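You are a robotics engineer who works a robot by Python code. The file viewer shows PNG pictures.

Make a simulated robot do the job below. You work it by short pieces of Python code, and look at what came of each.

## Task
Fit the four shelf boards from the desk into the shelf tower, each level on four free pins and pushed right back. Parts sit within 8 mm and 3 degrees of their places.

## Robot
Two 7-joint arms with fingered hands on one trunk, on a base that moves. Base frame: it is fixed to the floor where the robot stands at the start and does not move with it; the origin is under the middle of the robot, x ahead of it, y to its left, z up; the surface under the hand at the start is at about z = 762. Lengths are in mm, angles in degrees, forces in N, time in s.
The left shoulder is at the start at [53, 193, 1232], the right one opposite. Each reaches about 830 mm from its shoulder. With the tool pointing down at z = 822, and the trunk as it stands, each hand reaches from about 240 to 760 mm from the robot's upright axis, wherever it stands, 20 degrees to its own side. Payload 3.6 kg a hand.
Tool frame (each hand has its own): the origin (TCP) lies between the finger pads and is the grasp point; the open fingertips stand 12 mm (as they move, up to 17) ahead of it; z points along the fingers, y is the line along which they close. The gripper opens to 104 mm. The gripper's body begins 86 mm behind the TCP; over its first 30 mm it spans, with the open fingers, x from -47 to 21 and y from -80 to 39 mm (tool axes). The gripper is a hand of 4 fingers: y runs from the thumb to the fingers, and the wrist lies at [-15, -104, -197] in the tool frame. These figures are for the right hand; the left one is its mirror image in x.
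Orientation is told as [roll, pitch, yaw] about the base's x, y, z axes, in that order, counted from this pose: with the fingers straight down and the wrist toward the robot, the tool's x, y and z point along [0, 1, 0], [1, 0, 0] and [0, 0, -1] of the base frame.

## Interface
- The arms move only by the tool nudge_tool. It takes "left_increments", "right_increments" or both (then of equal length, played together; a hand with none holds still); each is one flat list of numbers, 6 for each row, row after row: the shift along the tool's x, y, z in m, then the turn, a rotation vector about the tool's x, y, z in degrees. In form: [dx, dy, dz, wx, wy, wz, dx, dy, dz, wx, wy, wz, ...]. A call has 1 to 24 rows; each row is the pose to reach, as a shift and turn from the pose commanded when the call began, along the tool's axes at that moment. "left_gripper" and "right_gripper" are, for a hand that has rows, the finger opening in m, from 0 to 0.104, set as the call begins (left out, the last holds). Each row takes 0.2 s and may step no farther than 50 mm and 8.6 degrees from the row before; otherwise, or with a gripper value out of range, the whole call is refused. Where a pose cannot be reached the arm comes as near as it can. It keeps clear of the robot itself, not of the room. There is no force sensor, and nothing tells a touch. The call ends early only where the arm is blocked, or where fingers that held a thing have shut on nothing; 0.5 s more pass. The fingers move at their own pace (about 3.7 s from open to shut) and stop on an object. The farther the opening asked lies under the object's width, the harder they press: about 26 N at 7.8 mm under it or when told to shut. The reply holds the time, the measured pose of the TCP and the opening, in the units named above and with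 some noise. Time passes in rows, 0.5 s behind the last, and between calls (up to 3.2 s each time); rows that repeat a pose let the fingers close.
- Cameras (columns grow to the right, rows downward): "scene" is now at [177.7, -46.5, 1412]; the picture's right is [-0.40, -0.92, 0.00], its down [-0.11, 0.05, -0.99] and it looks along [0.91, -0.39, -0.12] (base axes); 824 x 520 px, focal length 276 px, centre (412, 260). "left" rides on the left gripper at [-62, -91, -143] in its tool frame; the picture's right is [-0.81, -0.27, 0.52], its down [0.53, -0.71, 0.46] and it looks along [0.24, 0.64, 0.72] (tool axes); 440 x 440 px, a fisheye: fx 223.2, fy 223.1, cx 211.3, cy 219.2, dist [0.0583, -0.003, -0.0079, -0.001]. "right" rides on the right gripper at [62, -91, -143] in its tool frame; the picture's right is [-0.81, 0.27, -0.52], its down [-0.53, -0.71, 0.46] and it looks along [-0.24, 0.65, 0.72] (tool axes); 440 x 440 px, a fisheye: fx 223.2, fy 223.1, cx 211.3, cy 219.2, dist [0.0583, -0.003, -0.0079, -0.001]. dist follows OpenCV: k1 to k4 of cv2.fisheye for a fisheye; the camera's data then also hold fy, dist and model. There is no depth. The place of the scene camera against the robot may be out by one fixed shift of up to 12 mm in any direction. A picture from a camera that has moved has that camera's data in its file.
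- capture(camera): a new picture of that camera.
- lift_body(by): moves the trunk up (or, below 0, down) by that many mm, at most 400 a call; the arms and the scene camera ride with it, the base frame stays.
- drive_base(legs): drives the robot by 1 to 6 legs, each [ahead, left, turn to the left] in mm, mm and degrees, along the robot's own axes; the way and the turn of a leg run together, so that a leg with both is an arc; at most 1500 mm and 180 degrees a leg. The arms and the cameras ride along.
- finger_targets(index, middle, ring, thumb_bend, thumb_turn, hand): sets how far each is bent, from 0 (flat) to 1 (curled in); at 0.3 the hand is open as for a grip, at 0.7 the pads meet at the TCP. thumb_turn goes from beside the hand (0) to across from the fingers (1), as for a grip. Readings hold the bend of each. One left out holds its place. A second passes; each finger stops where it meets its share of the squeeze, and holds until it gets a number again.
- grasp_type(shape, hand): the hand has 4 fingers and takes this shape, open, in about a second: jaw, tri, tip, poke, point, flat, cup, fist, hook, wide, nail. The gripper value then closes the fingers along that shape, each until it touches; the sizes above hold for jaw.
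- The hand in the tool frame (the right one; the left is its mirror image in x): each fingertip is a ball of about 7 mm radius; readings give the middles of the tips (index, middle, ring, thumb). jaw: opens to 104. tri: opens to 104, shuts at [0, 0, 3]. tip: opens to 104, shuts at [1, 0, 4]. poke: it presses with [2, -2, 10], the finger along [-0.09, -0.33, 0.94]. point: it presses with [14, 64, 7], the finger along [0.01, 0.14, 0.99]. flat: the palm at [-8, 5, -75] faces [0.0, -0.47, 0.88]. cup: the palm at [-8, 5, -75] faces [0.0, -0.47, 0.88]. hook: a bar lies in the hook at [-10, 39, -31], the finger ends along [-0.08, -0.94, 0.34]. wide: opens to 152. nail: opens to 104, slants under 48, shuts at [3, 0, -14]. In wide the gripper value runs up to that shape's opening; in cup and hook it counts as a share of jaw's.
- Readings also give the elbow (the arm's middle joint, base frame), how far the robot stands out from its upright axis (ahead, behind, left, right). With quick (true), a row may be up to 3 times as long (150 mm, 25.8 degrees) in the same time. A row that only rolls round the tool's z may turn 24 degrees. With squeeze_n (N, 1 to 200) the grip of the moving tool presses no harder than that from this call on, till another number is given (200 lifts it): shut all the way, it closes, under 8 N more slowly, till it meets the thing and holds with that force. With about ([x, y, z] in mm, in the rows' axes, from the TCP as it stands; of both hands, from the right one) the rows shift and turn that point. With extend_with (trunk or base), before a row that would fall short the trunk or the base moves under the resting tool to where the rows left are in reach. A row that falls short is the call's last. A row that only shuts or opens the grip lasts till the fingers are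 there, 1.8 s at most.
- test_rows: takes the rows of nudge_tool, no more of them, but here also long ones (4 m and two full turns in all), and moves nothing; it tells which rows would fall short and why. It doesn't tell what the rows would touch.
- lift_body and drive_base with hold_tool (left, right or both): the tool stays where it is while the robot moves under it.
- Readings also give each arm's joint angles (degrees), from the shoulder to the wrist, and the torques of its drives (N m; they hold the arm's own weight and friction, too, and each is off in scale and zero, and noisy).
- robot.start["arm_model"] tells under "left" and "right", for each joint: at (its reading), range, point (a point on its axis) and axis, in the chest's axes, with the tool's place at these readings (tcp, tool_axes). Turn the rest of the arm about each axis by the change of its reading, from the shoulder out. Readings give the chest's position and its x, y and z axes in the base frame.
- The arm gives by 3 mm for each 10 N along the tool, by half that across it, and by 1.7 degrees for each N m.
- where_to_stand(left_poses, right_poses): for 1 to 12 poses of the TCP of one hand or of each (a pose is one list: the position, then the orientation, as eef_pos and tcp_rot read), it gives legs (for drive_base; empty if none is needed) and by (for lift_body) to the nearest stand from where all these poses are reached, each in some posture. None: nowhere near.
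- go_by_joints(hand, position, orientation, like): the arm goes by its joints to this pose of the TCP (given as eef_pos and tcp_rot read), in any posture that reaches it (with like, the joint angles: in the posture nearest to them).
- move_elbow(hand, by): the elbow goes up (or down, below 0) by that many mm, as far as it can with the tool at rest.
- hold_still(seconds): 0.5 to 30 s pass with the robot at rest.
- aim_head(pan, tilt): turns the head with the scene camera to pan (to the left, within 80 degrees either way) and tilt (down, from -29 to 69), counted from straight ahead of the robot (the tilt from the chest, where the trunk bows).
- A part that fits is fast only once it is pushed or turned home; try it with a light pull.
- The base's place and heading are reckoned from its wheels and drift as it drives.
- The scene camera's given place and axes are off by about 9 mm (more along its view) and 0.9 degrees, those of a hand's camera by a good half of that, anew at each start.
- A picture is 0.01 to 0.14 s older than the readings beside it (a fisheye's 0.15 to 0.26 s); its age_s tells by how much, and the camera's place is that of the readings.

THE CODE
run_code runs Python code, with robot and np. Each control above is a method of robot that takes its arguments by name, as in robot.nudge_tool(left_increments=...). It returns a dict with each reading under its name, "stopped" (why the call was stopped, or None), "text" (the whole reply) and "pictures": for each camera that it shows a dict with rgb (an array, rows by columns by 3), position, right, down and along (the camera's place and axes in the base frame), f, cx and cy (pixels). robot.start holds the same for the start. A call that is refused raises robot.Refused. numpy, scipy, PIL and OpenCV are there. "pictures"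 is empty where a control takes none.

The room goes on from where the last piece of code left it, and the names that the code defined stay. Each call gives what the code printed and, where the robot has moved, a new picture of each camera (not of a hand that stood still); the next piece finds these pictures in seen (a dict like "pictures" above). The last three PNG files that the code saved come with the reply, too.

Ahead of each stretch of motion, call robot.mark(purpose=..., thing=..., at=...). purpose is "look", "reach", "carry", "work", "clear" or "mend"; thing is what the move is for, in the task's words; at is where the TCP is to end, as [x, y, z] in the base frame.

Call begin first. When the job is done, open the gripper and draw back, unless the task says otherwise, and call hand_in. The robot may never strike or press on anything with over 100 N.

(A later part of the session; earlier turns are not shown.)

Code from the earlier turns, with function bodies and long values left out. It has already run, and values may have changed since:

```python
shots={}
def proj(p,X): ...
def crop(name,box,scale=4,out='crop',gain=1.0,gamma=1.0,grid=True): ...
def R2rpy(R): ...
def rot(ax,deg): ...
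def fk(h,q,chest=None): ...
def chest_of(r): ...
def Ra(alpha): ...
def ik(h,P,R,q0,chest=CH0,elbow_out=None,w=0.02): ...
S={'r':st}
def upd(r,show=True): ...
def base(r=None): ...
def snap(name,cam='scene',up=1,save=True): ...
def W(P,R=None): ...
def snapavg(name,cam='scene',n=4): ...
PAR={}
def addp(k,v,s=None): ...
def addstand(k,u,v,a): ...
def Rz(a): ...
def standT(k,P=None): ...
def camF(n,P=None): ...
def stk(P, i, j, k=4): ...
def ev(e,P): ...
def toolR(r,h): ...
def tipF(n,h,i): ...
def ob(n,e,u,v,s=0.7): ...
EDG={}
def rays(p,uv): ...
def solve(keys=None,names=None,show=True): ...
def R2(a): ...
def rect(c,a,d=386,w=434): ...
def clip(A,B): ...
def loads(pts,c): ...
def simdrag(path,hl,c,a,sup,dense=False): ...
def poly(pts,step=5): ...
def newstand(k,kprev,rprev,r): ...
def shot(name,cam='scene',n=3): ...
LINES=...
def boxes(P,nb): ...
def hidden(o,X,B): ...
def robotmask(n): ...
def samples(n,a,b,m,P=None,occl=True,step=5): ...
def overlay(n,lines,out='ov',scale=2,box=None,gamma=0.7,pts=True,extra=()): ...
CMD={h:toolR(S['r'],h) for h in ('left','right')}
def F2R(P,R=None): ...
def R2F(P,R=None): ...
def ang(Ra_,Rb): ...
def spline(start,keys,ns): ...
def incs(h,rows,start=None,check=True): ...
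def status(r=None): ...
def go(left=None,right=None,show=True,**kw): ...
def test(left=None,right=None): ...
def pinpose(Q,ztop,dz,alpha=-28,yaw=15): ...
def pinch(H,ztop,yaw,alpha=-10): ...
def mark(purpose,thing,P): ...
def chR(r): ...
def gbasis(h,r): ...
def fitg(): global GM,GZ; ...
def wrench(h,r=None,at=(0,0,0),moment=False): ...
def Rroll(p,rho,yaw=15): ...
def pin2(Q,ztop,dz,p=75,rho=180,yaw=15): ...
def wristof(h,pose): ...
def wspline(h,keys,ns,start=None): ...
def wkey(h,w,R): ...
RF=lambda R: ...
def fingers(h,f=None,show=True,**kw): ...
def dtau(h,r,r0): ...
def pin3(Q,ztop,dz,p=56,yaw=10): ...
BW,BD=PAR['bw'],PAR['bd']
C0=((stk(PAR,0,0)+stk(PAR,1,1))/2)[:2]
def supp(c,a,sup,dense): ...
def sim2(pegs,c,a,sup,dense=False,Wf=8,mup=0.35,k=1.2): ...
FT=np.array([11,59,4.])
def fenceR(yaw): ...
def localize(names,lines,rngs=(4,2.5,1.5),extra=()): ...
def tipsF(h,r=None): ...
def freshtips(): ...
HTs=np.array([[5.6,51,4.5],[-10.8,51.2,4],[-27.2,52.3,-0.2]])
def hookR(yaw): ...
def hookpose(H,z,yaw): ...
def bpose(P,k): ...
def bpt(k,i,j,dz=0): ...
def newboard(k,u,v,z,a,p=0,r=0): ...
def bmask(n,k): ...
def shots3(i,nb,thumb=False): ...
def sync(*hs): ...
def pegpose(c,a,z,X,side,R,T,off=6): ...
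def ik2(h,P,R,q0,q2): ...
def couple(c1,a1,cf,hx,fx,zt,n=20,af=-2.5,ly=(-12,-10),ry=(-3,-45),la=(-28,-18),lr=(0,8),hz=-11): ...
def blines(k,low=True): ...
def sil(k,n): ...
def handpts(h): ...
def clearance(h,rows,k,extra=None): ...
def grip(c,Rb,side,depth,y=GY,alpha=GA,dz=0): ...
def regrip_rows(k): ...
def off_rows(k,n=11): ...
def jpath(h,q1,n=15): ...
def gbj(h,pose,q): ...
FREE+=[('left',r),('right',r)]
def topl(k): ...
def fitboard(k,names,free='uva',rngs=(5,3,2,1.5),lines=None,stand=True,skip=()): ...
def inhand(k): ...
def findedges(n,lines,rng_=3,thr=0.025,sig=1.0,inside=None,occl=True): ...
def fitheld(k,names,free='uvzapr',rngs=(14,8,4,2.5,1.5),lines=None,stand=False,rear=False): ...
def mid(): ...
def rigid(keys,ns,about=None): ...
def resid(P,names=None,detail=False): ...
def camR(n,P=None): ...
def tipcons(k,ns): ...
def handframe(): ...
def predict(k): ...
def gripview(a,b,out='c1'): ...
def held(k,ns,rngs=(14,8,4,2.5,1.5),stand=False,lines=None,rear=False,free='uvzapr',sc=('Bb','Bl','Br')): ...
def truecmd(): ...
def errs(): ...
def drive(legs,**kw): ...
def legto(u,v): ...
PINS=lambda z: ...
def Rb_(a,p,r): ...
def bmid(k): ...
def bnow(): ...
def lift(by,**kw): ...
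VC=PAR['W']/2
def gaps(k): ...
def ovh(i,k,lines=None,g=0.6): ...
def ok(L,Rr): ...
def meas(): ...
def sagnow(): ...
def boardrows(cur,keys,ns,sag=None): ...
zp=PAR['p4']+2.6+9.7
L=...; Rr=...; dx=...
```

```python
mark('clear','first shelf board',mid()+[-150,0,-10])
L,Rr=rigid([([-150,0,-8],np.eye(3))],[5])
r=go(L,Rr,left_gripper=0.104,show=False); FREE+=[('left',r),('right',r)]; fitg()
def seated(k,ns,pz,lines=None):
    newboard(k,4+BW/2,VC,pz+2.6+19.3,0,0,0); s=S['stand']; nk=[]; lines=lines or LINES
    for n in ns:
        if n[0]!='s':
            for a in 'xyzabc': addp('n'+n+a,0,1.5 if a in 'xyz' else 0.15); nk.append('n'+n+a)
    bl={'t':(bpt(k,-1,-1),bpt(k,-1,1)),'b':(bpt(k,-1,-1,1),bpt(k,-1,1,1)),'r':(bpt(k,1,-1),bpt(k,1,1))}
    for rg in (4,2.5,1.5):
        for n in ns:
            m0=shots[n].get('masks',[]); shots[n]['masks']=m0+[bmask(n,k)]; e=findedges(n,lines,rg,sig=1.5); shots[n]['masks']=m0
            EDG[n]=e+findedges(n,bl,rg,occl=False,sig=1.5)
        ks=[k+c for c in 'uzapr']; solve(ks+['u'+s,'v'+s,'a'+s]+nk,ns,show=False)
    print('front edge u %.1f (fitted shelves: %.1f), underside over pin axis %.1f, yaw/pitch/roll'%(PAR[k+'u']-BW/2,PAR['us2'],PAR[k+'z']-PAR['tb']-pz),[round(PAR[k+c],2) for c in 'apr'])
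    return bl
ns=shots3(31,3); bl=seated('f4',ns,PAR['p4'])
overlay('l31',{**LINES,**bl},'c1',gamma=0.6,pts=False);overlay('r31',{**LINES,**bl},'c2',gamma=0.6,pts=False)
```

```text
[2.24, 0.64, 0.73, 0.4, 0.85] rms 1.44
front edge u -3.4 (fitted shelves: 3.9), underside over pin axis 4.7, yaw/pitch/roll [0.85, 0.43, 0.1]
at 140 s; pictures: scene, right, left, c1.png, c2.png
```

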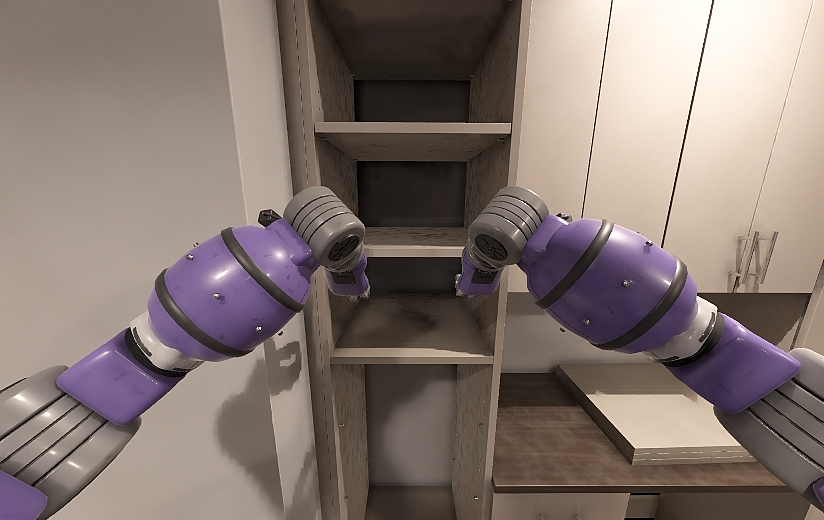

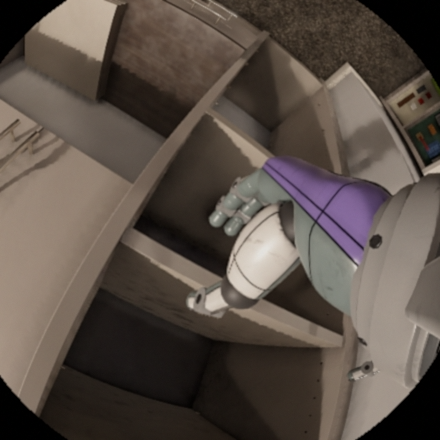

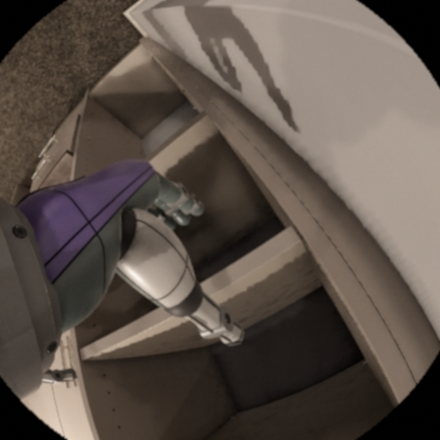

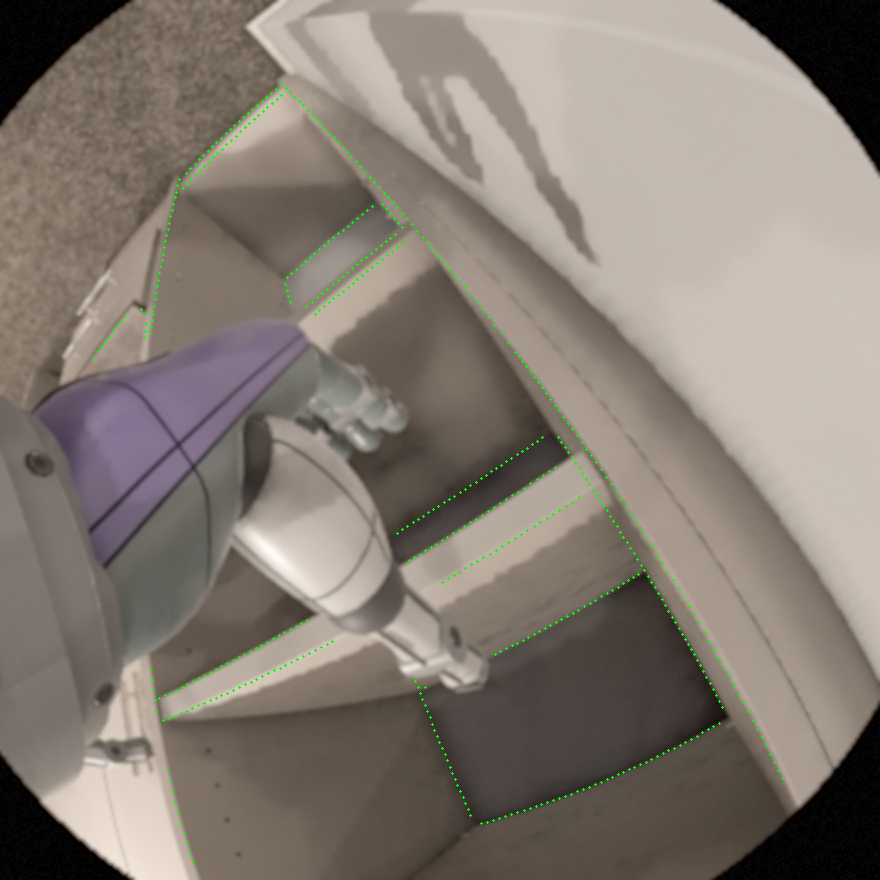

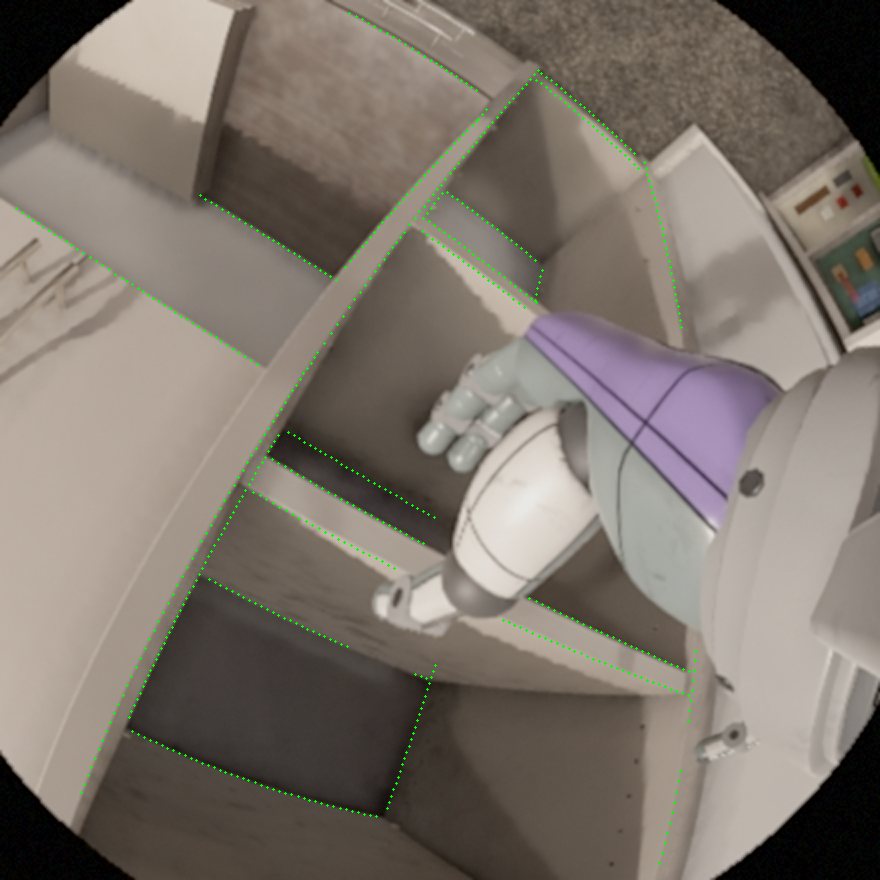

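```python
def enh(name,box,scale,out):
    a=shots[name]['rgb'].astype(float); x0,y0,x1,y1=box; b=a[y0:y1,x0:x1]; lo,hi=np.percentile(b,2),np.percentile(b,99.5)
    crop({'rgb':np.clip((a-lo)/(hi-lo),0,1)*255},box,scale,out)
shot('r31b','right',8);shot('l31b','left',8)
enh('r31b',(310,310,370,390),12,'c1');enh('l31b',(55,320,115,400),12,'c2');enh('s7',(205,205,255,245),16,'c3')
for n,v in (('r31',PAR['W']),('l31',0)):
    print(n,[proj(camF(n),[u,v,1370])[0] for u in (0,5,10)])
print([proj(camF('s7'),[u,PAR['W'],PAR['z1']])[0] for u in (0,5,10)])
```

```text
r31 [array([345.5, 346.3]), array([343. , 346.4]), array([340.5, 346.4])]
l31 [array([ 78.6, 358.8]), array([ 81.1, 358.8]), array([ 83.5, 358.8])]
[array([221.7, 223.8]), array([223. , 222.9]), array([224.3, 222. ])]
at 140 s; pictures: c1.png, c2.png, c3.png
```

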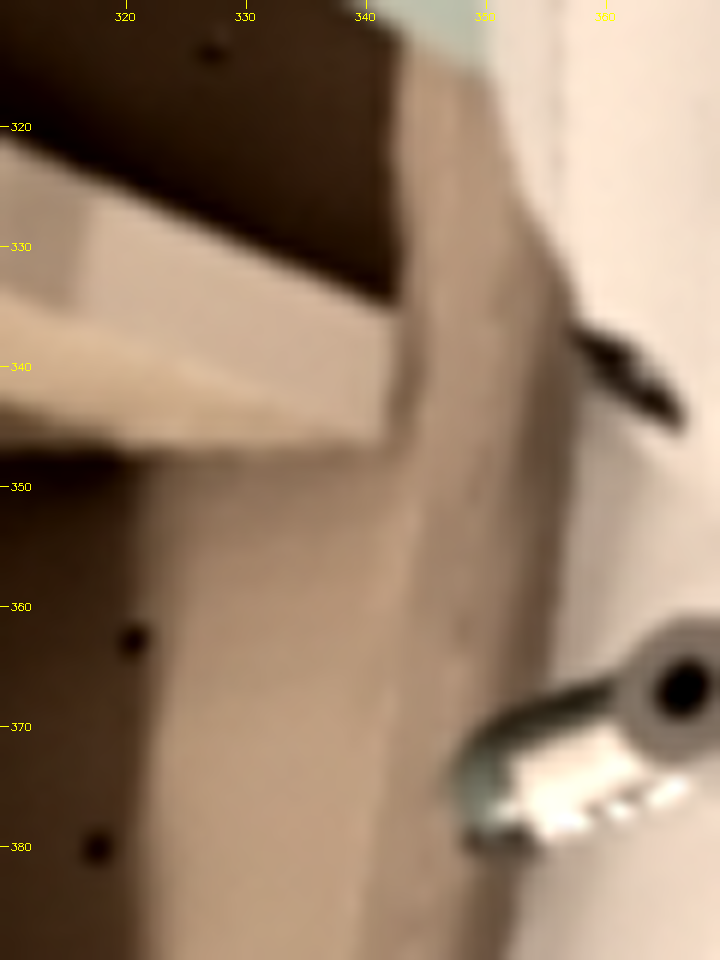

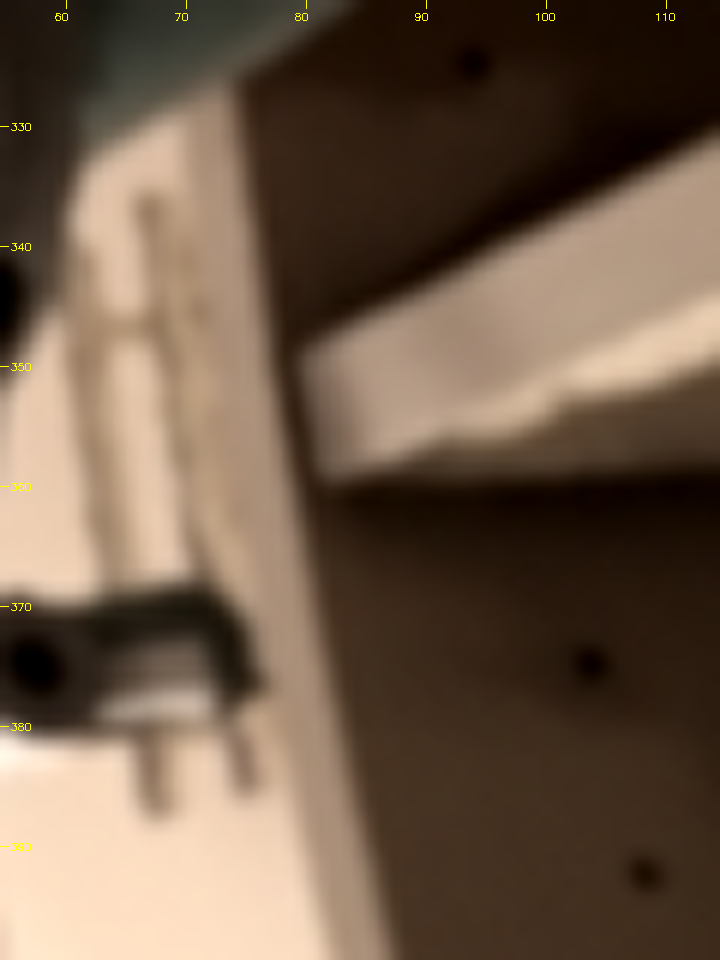

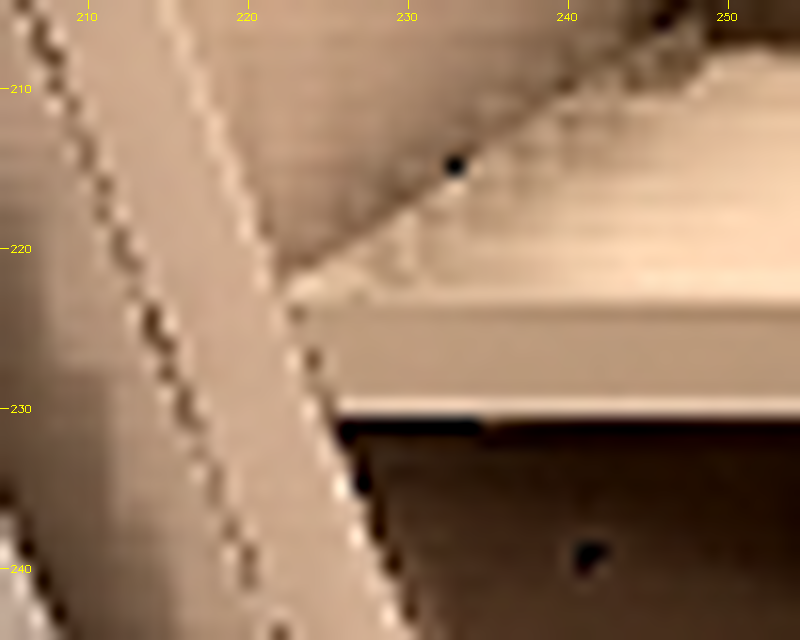

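```python
def posesW(u,z,roll,alpha=12):
    out={}
    for h,sg in (('left',1),('right',-1)):
        Rb=rot('x',roll); P,R=W(*F2R(np.array([u,VC,z])+Rb@[0,sg*120,0],Rb@Ra(alpha))); out[h]=[float(x) for x in np.r_[P,R2rpy(R)]]
    return out
for nm,pz in (('p1',367),('p2',623),('p3',875)):
    for span in (0,150,300,400,480):
        ps=[posesW(90,pz+14,0,4),posesW(55,pz+85,-16),posesW(55-span,pz+105,-18)]
        t=robot.where_to_stand(left_poses=[p['left'] for p in ps],right_poses=[p['right'] for p in ps])
        print(nm,span,t['text'].replace('\n',' | ')[:200])
```

```text
p1 0 legs: [[75.0, 0.0, 0.0]] | by: -500.0
p1 150 legs: [[75.0, 0.0, 0.0]] | by: -500.0
p1 300 legs: [[75.0, -75.0, 0.0]] | by: -500.0
p1 400 legs: None | by: None
p1 480 legs: None | by: None
p2 0 legs: [] | by: -500.0
p2 150 legs: [] | by: -500.0
p2 300 legs: [[150.0, -75.0, 0.0]] | by: -300.0
p2 400 legs: [[150.0, 150.0, 0.0], [0.0, 0.0, -15.0]] | by: -200.0
p2 480 legs: None | by: None
p3 0 legs: [[75.0, 0.0, 0.0]] | by: -200.0
p3 150 legs: [[75.0, 0.0, 0.0]] | by: -200.0
p3 300 legs: [[150.0, 225.0, 0.0]] | by: -500.0
p3 400 legs: [[150.0, -225.0, 0.0]] | by: -500.0
p3 480 legs: [[150.0, 0.0, 0.0]] | by: -500.0
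at 140 s; pictures: scene
```

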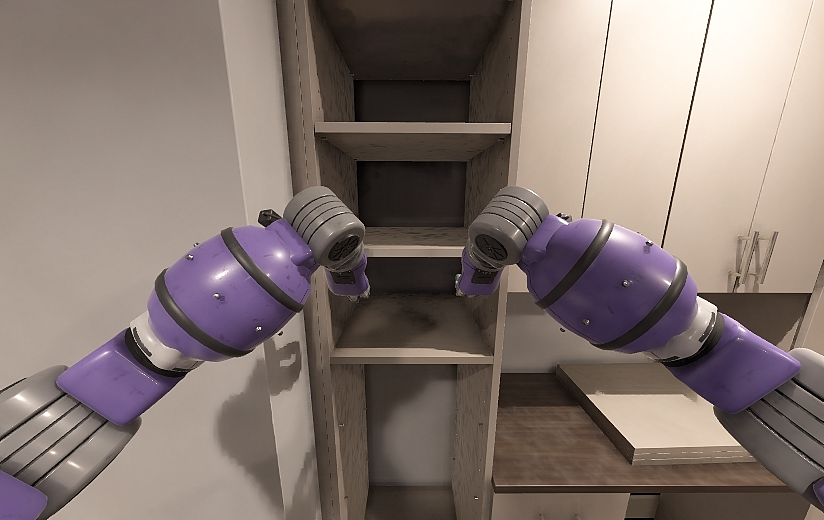

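```python
def hookR(yaw,ph=33): return Rz(yaw)@rot('x',6)@Rroll(ph,180,0)
def hookpose(H,z,yaw,ph=36): R=hookR(yaw,ph); return F2R(np.r_[H,z]-R@HTs[1],R)
def ready_rows(zt,dz,n=23,viaL=None):
    "dz: what the trunk will still add to the hands' height"
    R=hookR(1.4,36); ph=(np.array([590,-147,zt+55-dz])-R@HTs[1],R)
    pf=(np.array([362,125,zt-8-dz])-fenceR(-12)@FT,fenceR(-12))
    w0=wristof('right',CMD['right']); w1=wristof('right',ph)
    Rr=wspline('right',[wkey('right',(w0+w1)/2+[0,-30,0],Rroll(35,92,0)),ph],[n//2,n-n//2])
    L=wspline('left',[pf],[n]) if viaL is None else wspline('left',[viaL,pf],[n//2,n-n//2])
    return L,Rr
zt=PAR['zd']+3*PAR['tb']
L,Rr=ready_rows(zt,-96,viaL=wkey('left',[350,130,1260],Ra(-8)))
mark('reach','rear edge of the second shelf board',F2R([380,-700,zt-20]))
if ok(L,Rr): r=go(L,Rr,right_gripper=0.09)
```

```text
right hand would fall short: row 23 (row 23: joint 3, 7 at its end (1 is at the shoulder); short by 1.0 mm and 45.0 degrees; another posture of the arm reaches the last pose; with extend_with the robot looks for a place from which the rows are in reach)
left fingertips at the last pose, as now bent (base frame): [[177.0, 325.0, 908.0], [171.0, 309.0, 908.0], [161.0, 294.0, 908.0], [224.0, 297.0, 1014.0]]
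right fingertips at the last pose, as now bent (base frame): [[327.0, 13.0, 969.0], [324.0,
at 140 s; pictures: scene
```

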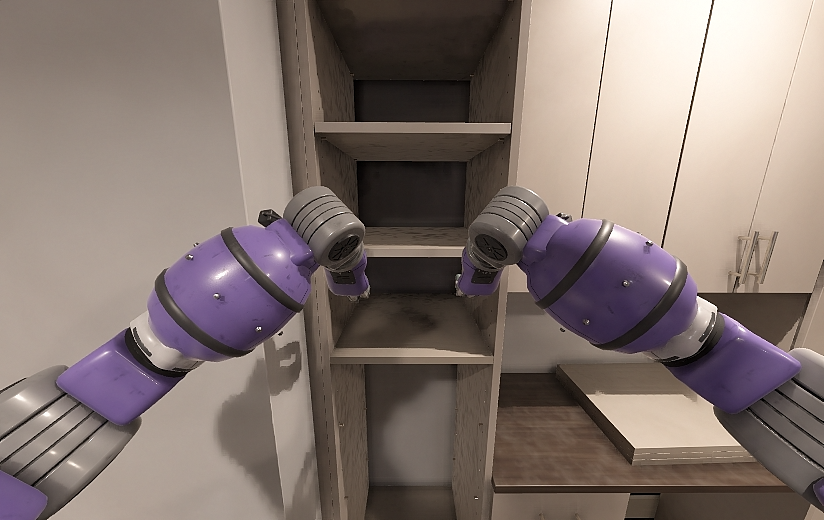

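```python
def readyposes(zt,dz):
    R=hookR(1.4,36); ph=(np.array([590,-147,zt+55-dz])-R@HTs[1],R)
    pf=(np.array([362,125,zt-8-dz])-fenceR(-12)@FT,fenceR(-12)); return pf,ph
pf,ph=readyposes(zt,-96)
L=wspline('left',[wkey('left',[350,130,1260],Ra(-8)),pf],[5,6]); Rr=wspline('right',[wkey('right',[350,-190,1230],Rroll(30,30,0))],[11])
if ok(L,Rr):
    r=go(L,Rr,right_gripper=0.09); FREE+=[('left',r),('right',r)]
    q,e=ik2('right',*ph,[55,40,-70,105,0,-60,75],-72); jp=jpath('right',q)
    print(q,e,[R2F(p).round().tolist() for p,_ in jp[::2]])
```

```text
Traceback (most recent call last):
  File "code69", line 7, in <module>
    if ok(L,Rr):
       ~~^^^^^^
  File "code59", line 3, in ok
    t=robot.test_rows(left_increments=incs('left',L),right_increments=incs('right',Rr))
                                      ~~~~^^^^^^^^^^
  File "code17", line 21, in incs
    if check: assert np.linalg.norm(P-pp)<49.5 and ang(pr,R)<8.55,('step',h,np.linalg.norm(P-pp),ang(pr,R))
                     ^^^^^^^^^^^^^^^^^^^^^^^^^^^^^^^^^^^^^^^^^^^^
AssertionError: ('step', 'left', np.float64(59.027893267556415), np.float64(2.7710307721204006))
at 140 s; pictures: none, as the robot has not moved
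```

```python
L=wspline('left',[wkey('left',[350,130,1260],Ra(-8)),pf],[7,7]); Rr=wspline('right',[wkey('right',[350,-190,1200],Rroll(30,30,0))],[14])
if ok(L,Rr):
    r=go(L,Rr,right_gripper=0.09); FREE+=[('left',r),('right',r)]
    q,e=ik2('right',*ph,[55,40,-70,105,0,-60,75],-72); jp=jpath('right',q)
    print(q,e,[R2F(p).round().tolist() for p,_ in jp[::2]])
```

```text
t 143.7 stopped: None base [-209.2, 263.6, -12.3] chest [-223.2, 263.7, 1313.9]
  l F [-312.2  329.   959.4] err [ 1.  -2.1 -2.3] [-0.1  0.   0.2] w 98.6 [0.3, 0.3, 0.3, 0.34, 0.97] 
      q [42.8, 48.3, -65.6, 129.3, 30.1, -82.9, -120.2] tau [9.9, 3.06, 5.56, 3.94, -0.28, 0.04, 0.06] 
      tips [[-6.3, 58.7, 2.7], [10.6, 59.2, 4.3], [28.5, 59.5, 1.4], [0.7, -60.1, 1.2]]
  r F [-148.2  -20.2 1110.2] err [1.6 0.2 0.4] [0.1 0.1 0.3] w 87.4 [0.35, 0.36, 0.36, 0.37, 0.98] 
      q [52.8, 49.6, -56.8, 117.3, 12.6, -67.4, -86.2] tau [12.25, 5.62, 5.29, 3.6, -0.56, 0.32, -0.04] 
      tips [[6.7, 51.7, 3.8], [-11.8, 51.3, 4.2], [-26.5, 51.9, -0.3], [0.2, -52.9, 3.2]]
[ 56.4  43.5 -72.  101.6  10.4 -54.2  75.5] 0.0 [[-148.0, -20.0, 1110.0], [-150.0, -21.0, 1084.0], [-154.0, -16.0, 1056.0], [-158.0, -6.0, 1030.0], [-162.0, 9.0, 1006.0], [-164.0, 27.0, 986.0], [-164.0, 46.0, 971.0], [-162.0, 64.0, 961.0]]
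at 144 s; pictures: scene, right, left
```

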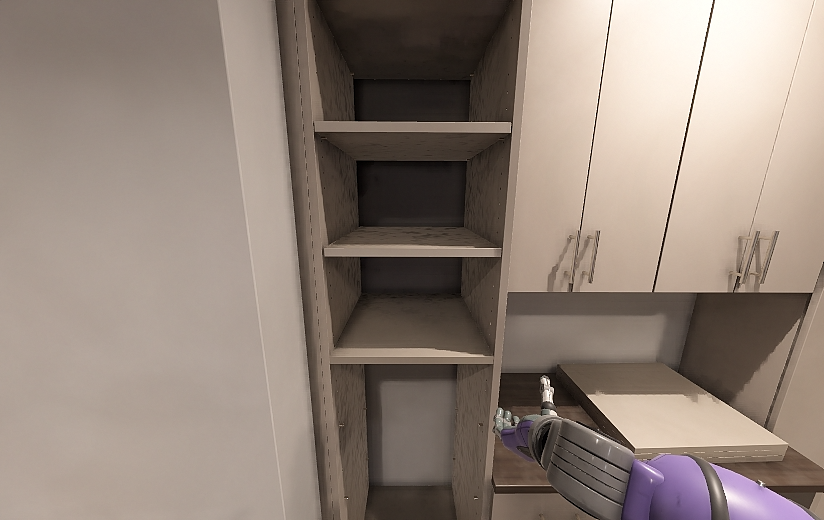

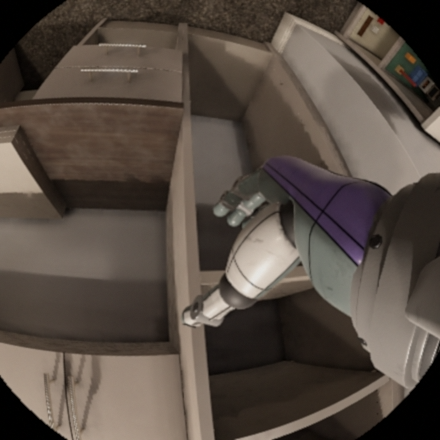

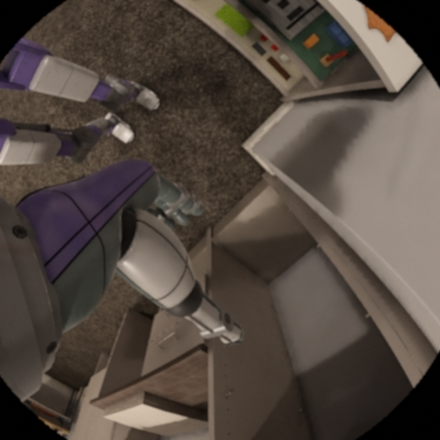

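```python
shot('s32');shots['s32']['nb']=3
r=gbj('right',ph,q); FREE.append(('right',r))
r=fingers('right',0.36,thumb_turn=0.2,thumb_bend=0.2)
r=lift(-96); status()
r=upd(robot.aim_head(pan=0,tilt=30),False)
d=legto(-358,-560); print(d)
r=drive([[d[0],d[1],0]]); status(); print(tipsF('right'),tipsF('left'))
def stklines(nb): return {'sf':('stk(0,0,%d)'%nb,'stk(0,1,%d)'%nb),'sl':('stk(0,0,%d)'%nb,'stk(1,0,%d)'%nb),'sr':('stk(0,1,%d)'%nb,'stk(1,1,%d)'%nb),'sb':('stk(1,0,%d)'%nb,'stk(1,1,%d)'%nb)}
ns=shots3(33,3)
```

```text
right None [0.36, 0.36, 0.36, 0.24, 0.76] [[5.2, 50.6, 3.4], [-11.4, 51.0, 3.7], [-26.5, 51.9, -0.3], [39.1, -69.8, -7.9]] 109.8
trunk [-439.0, 97.0] chest [  43.8   -3.7 1215.3] pitch 24.5 out [603.0, 260.0, 492.0, 410.0]
t 150.1 stopped: None base [-209.2, 263.6, -12.3] chest [-167.2, 250.7, 1215.3]
  l F [-312.5  331.3  866.3] err [ 1.  -0.1  0.8] [0.  0.1 0.1] w 98.6 [0.3, 0.3, 0.3, 0.34, 0.97] 
      q [54.7, 51.8, -66.2, 140.5, 25.2, -87.6, -115.6] tau [7.33, 4.2, 4.65, 4.27, -0.28, 0.12, 0.06] 
      tips [[-6.3, 58.7, 2.7], [10.6, 59.2, 4.3], [28.5, 59.5, 1.4], [0.7, -60.1, 1.2]]
  r F [-161.1   62.4  867.7] err [ 0.8 -1.9  3.3] [0.  0.  0.1] w 126.7 [0.36, 0.36, 0.36, 0.29, 0.4] 
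      q [39.6, 30.2, -30.5, 115.3, 4.7, -64.4, 44.0] tau [9.1, 4.1, 3.29, 6.71, -0.32, 0.72, 0.05] 
      tips [[5.2, 50.6, 3.4], [-11.4, 51.0, 3.7], [-26.5, 51.9, -0.3], [85.4, -58.1, -38.1]]
[ 344.7 -760.5]
stand S3 [-343.9, -582.3, -1.4]
t 158.7 stopped: None base [-25.3, -577.7, -13.6] chest [15.4, -585.1, 1215.5]
  l F [  43.2 -457.4  865.4] err [-0.7 -0.6 -0.4] [-0.1 -0.  -0.1] w 98.6 [0.3, 0.3, 0.3, 0.34, 0.97] 
      q [54.5, 51.9, -66.3, 140.4, 25.0, -87.4, -115.6] tau [7.64, 4.35, 4.51, 4.56, -0.37, 0.04, 0.12] 
      tips [[-6.3, 58.7, 2.7], [10.6, 59.2, 4.3], [28.5, 59.5, 1.4], [0.7, -60.1, 1.2]]
  r F [ 189.4 -727.7  863.8] err [ 0.6  0.2 -0.5] [ 0.   0.  -0.1] w 135.1 [0.36, 0.36, 0.36, 0.22, 0.21] 
      q [39.5, 30.3, -30.5, 115.0, 4.8, -64.0, 44.0] tau [9.49, 4.36, 3.39, 6.78, -0.35, 0.71, 0.12] 
      tips [[5.2, 50.6, 3.4], [-11.4, 51.0, 3.7], [-26.5, 51.9, -0.3], [99.3, -49.1, -57.8]]
[[ 238.8 -724.1  875.9]
 [ 239.1 -740.6  874. ]
 [ 238.7 -756.   876.5]
 [ 126.  -632.9  914.8]] [[  20.2 -445.4  812.3]
 [  17.3 -462.1  811.1]
 [  10.4 -478.8  812.3]
 [  71.4 -465.   917.9]]
at 159 s; pictures: scene, right, left
```

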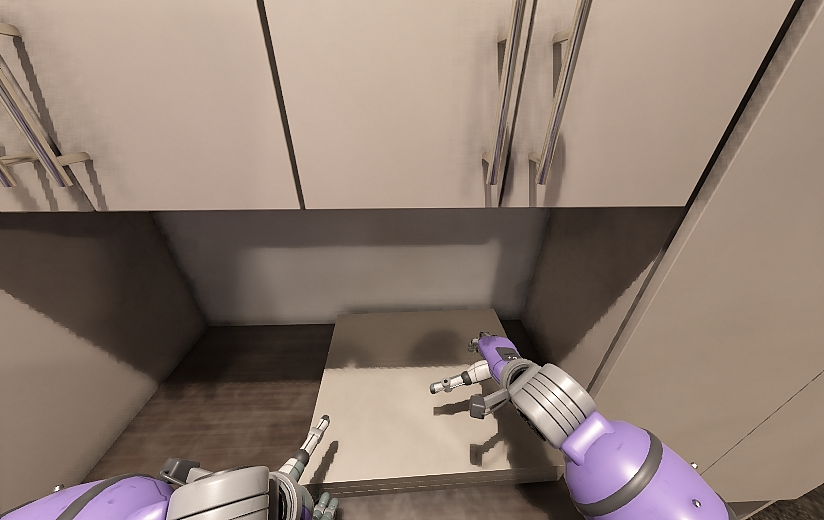

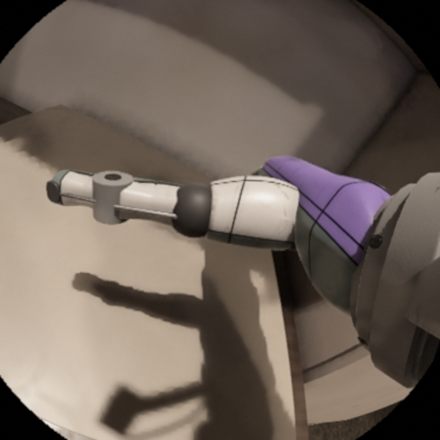

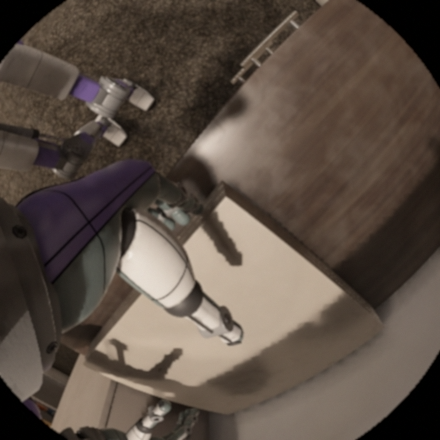

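```python
TM=[[[35,160],[130,160],[280,165],[300,260],[200,250],[40,215]]]
shots['r33']['masks']=TM
def deskfit(k,ns,nb,guess,rngs=(7,4,2.5,1.5),stand=True):
    s=S['stand']; nk=[]; newboard(k,guess[0],guess[1],PAR['zd']+nb*PAR['tb'],guess[2])
    for n in ns[1:]:
        for a in 'xyzabc': addp('n'+n+a,0,1.2 if a in 'xyz' else 0.12); nk.append('n'+n+a)
    for rg in rngs:
        for n in ns:
            m0=shots[n].get('masks',[]); shots[n]['masks']=m0+[bmask(n,k)]
            e=findedges(n,LINES,rg if stand else 2,sig=1.5); shots[n]['masks']=m0; bl=blines(k)
            e+=findedges(n,bl,rg,inside=bpose(PAR,k)[0],occl=False,sig=1.5,thr=0.035)
            EDG[n]=e
        ks=(['u'+s,'v'+s,'a'+s] if stand else [])+[k+c for c in 'uva']; solve(ks+nk,ns,show=False)
    print({x:round(PAR[x],2) for x in ks},'nuis',np.array([PAR[x] for x in nk]))
    c,R=bpose(PAR,k); print('tips in board R',((tipsF('right')-c)@R)[:3].round().tolist(),'L',((tipsF('left')-c)@R)[:3].round().tolist())
deskfit('c0',ns,3,(*C0,90+PAR['sa'])); print(C0)
overlay('s33',{**LINES,**blines('c0')},'c1',extra=list(tipsF('right'))+list(tipsF('left'))); overlay('r33',{**LINES,**blines('c0')},'c2',gamma=0.5)
```

```text
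{'uS3': -351.97, 'vS3': -574.58, 'aS3': -1.87, 'c0u': 224.56, 'c0v': -623.38, 'c0a': 91.61} nuis [ 0.1  0.5  0.3  0.1 -0.   0.1 -0.  -0.3 -0.4 -0.1  0.  -0. ]
tips in board R [[-98.0, -2.0, 56.0], [-114.0, -2.0, 54.0], [-130.0, -1.0, 57.0]] L [[189.0, 206.0, -7.0], [172.0, 210.0, -9.0], [156.0, 217.0, -7.0]]
[ 224.8 -621.8]
at 159 s; pictures: c1.png, c2.png
```

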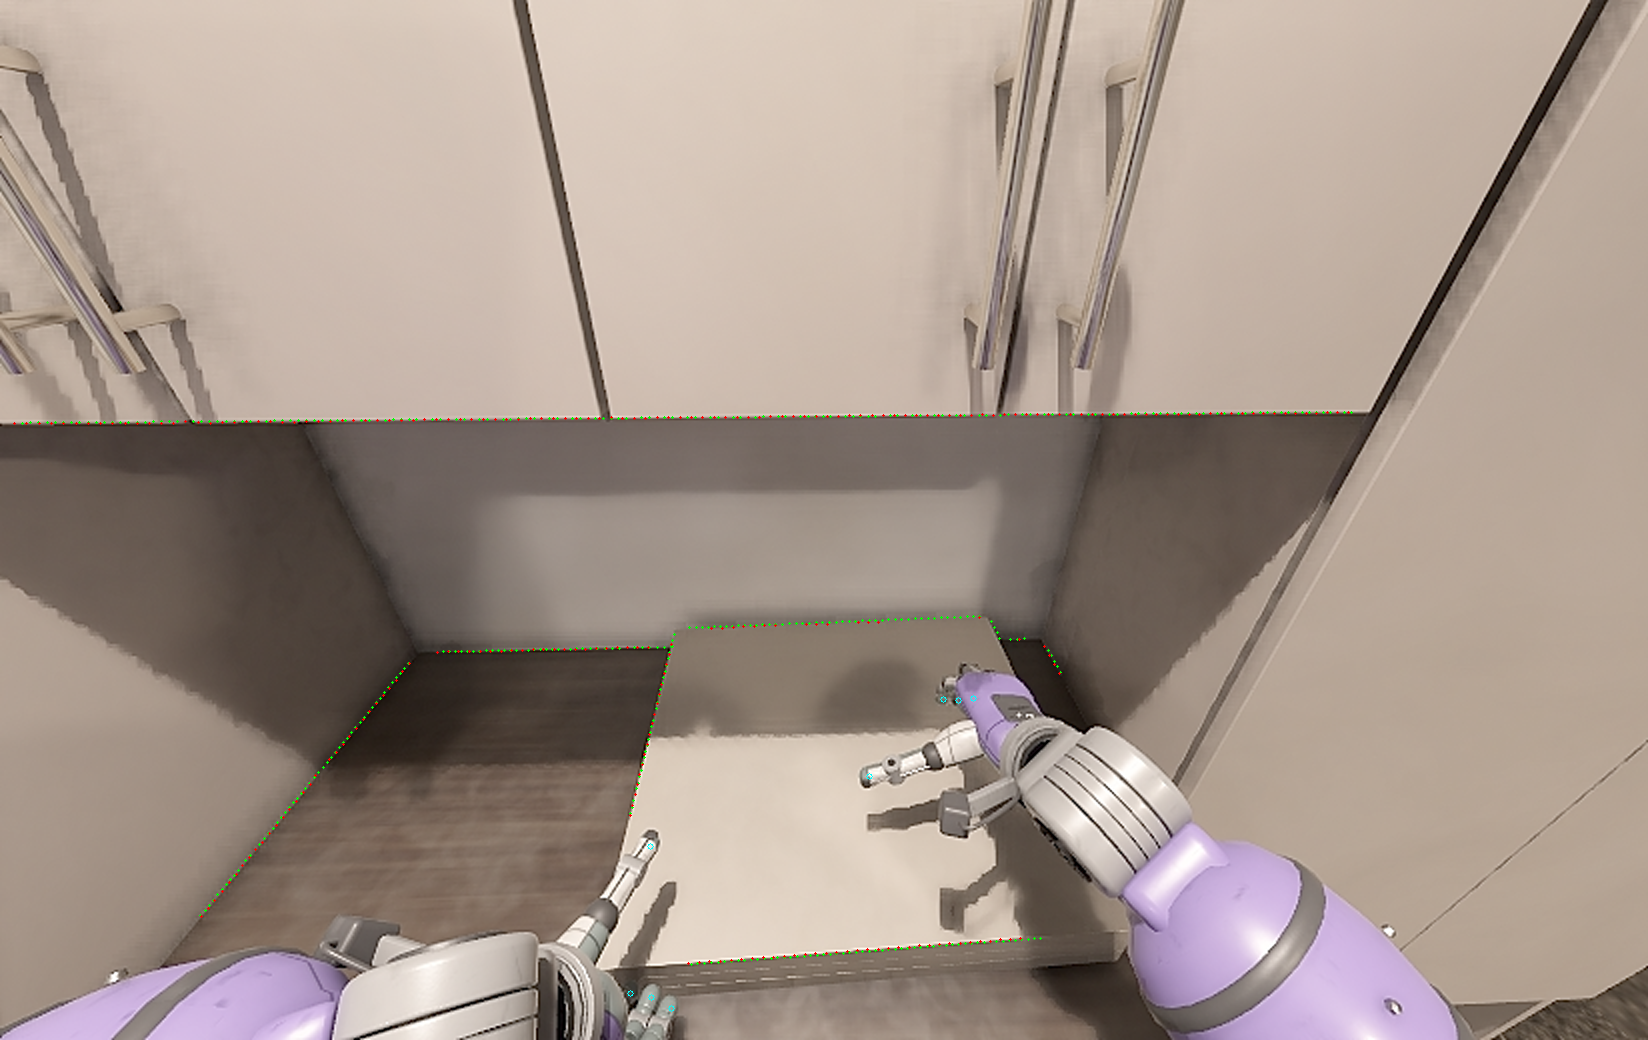

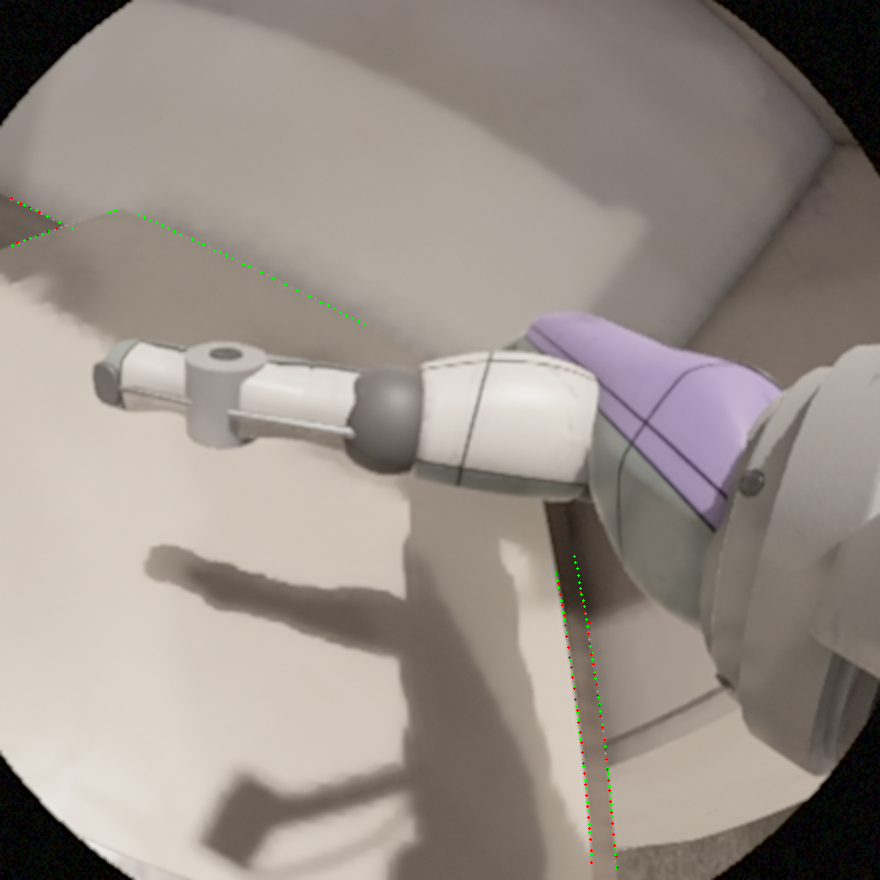

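```python
def hook_in(k,zt):
    c,R=bpose(PAR,k); H=(c+R@[-82,-(BD/2+9),0])[:2]; print('hook at',H)
    rows=spline(CMD['right'],[hookpose(H+[-14,0],zt+30,1.5),hookpose(H,zt+12,1.5),hookpose(H,zt-9,1.5)],[6,2,3])
    t=robot.test_rows(right_increments=incs('right',rows))
    if 'every row' not in t['text']: print(t['text']); return False
    r=go(None,rows); T=tipsF('right')[:3]; print(T,wrench('right',at=HTs[1]))
    return (not r['stopped']) and T[:,2].mean()<zt-5
if hook_in('c0',zt):
    mark('work','pull the second shelf board out',CMD['right'][0]-[158,0,0])
    r=drive([[-158,0,0]]); print(tipsF('right'))
    ns=shots3(34,2); shots['r34']['masks']=TM
    deskfit('c1',ns,3,(82,-584,80),rngs=(9,6,4,2.5,1.5)); overlay('s34',{**LINES,**blines('c1')},'c1',extra=list(tipsF('right'))+list(tipsF('left')))
```

```text
hook at [ 429.3 -699.7]
t 161.3 stopped: None base [-25.4, -577.7, -13.6] chest [14.1, -583.7, 1215.7]
  l F [  36.2 -451.6  865.9] err [-0.6  0.6  0.1] [-0.1 -0.  -0.1] w 98.6 [0.3, 0.3, 0.3, 0.34, 0.97] 
      q [54.5, 51.9, -66.3, 140.4, 25.0, -87.4, -115.6] tau [7.78, 4.31, 4.56, 4.62, -0.36, 0.05, 0.12] 
      tips [[-6.3, 58.7, 2.7], [10.6, 59.2, 4.3], [28.5, 59.5, 1.4], [0.7, -60.1, 1.2]]
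  r F [ 376.  -690.   802.8] err [-2.9 -1.1  2.2] [-0.2 -0.8 -0. ] w 135.0 [0.36, 0.35, 0.36, 0.22, 0.21] 
      q [71.2, 6.4, -35.6, 44.0, 11.0, -30.4, 29.4] tau [18.29, 0.77, 2.63, 7.62, -0.37, 1.38, 0.21] 
      tips [[5.2, 50.6, 3.4], [-11.3, 51.6, 3.8], [-26.5, 51.9, -0.3], [99.3, -49.1, -57.8]]
[[ 425.1 -684.8  815.6]
 [ 426.6 -701.1  813.9]
 [ 426.  -716.7  816.3]] [-3.2  0.1 -1.  -0.   0.   0. ]
at 161 s; pictures: scene, right
```

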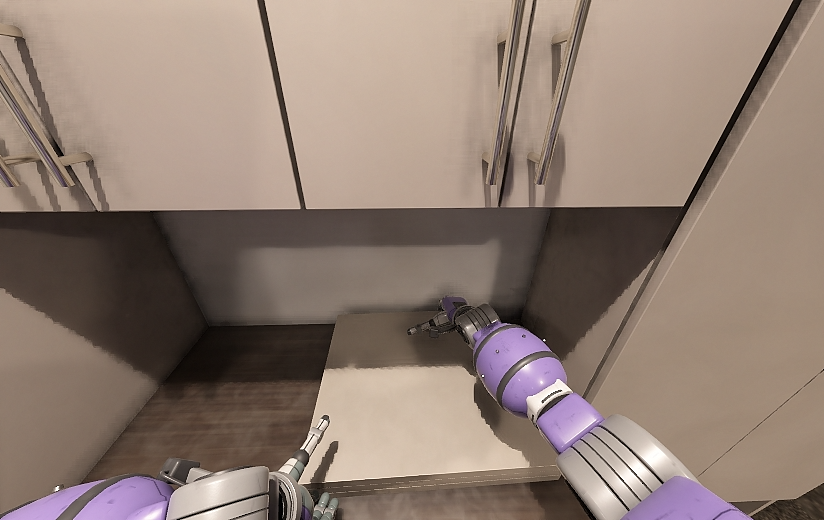

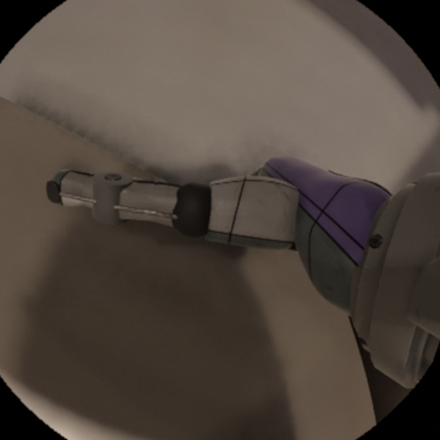

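```python
r=go(None,[(CMD['right'][0]+[0,0,-5],CMD['right'][1])],show=False); T=tipsF('right')[:3]; print(T,wrench('right',at=HTs[1]))
if T[:,2].mean()<zt-6:
    mark('work','pull the second shelf board out',CMD['right'][0]-[158,0,0])
    r=drive([[-156,0,0]]); print(tipsF('right'))
    ns=shots3(34,2); shots['r34']['masks']=TM
    deskfit('c1',ns,3,(82,-584,80),rngs=(9,6,4,2.5,1.5)); overlay('s34',{**LINES,**blines('c1')},'c1',extra=list(tipsF('right'))+list(tipsF('left')))
```

```text
[[ 427.7 -682.5  810.7]
 [ 427.3 -699.1  808.7]
 [ 427.3 -714.9  811.5]] [-4.6 -1.   2.1 -0.  -0.   0. ]
stand S4 [-503.2, -567.5, -2.1]
[[ 281.6 -678.3  811.3]
 [ 279.9 -692.8  806.8]
 [ 277.4 -710.7  806.6]
 [ 159.9 -589.8  846. ]]
{'uS4': -503.48, 'vS4': -566.65, 'aS4': -2.26, 'c1u': 83.51, 'c1v': -590.97, 'c1a': 82.41} nuis [ 1.9 -0.  -1.7  0.   0.  -0.   0.   0.2 -0.5  0.  -0.  -0. ]
tips in board R [[-62.0, -207.0, -8.0], [-77.0, -208.0, -13.0], [-95.0, -207.0, -13.0]] L [[126.0, 239.0, -7.0], [109.0, 240.0, -9.0], [92.0, 245.0, -7.0]]
at 164 s; pictures: scene, right, left, c1.png
```

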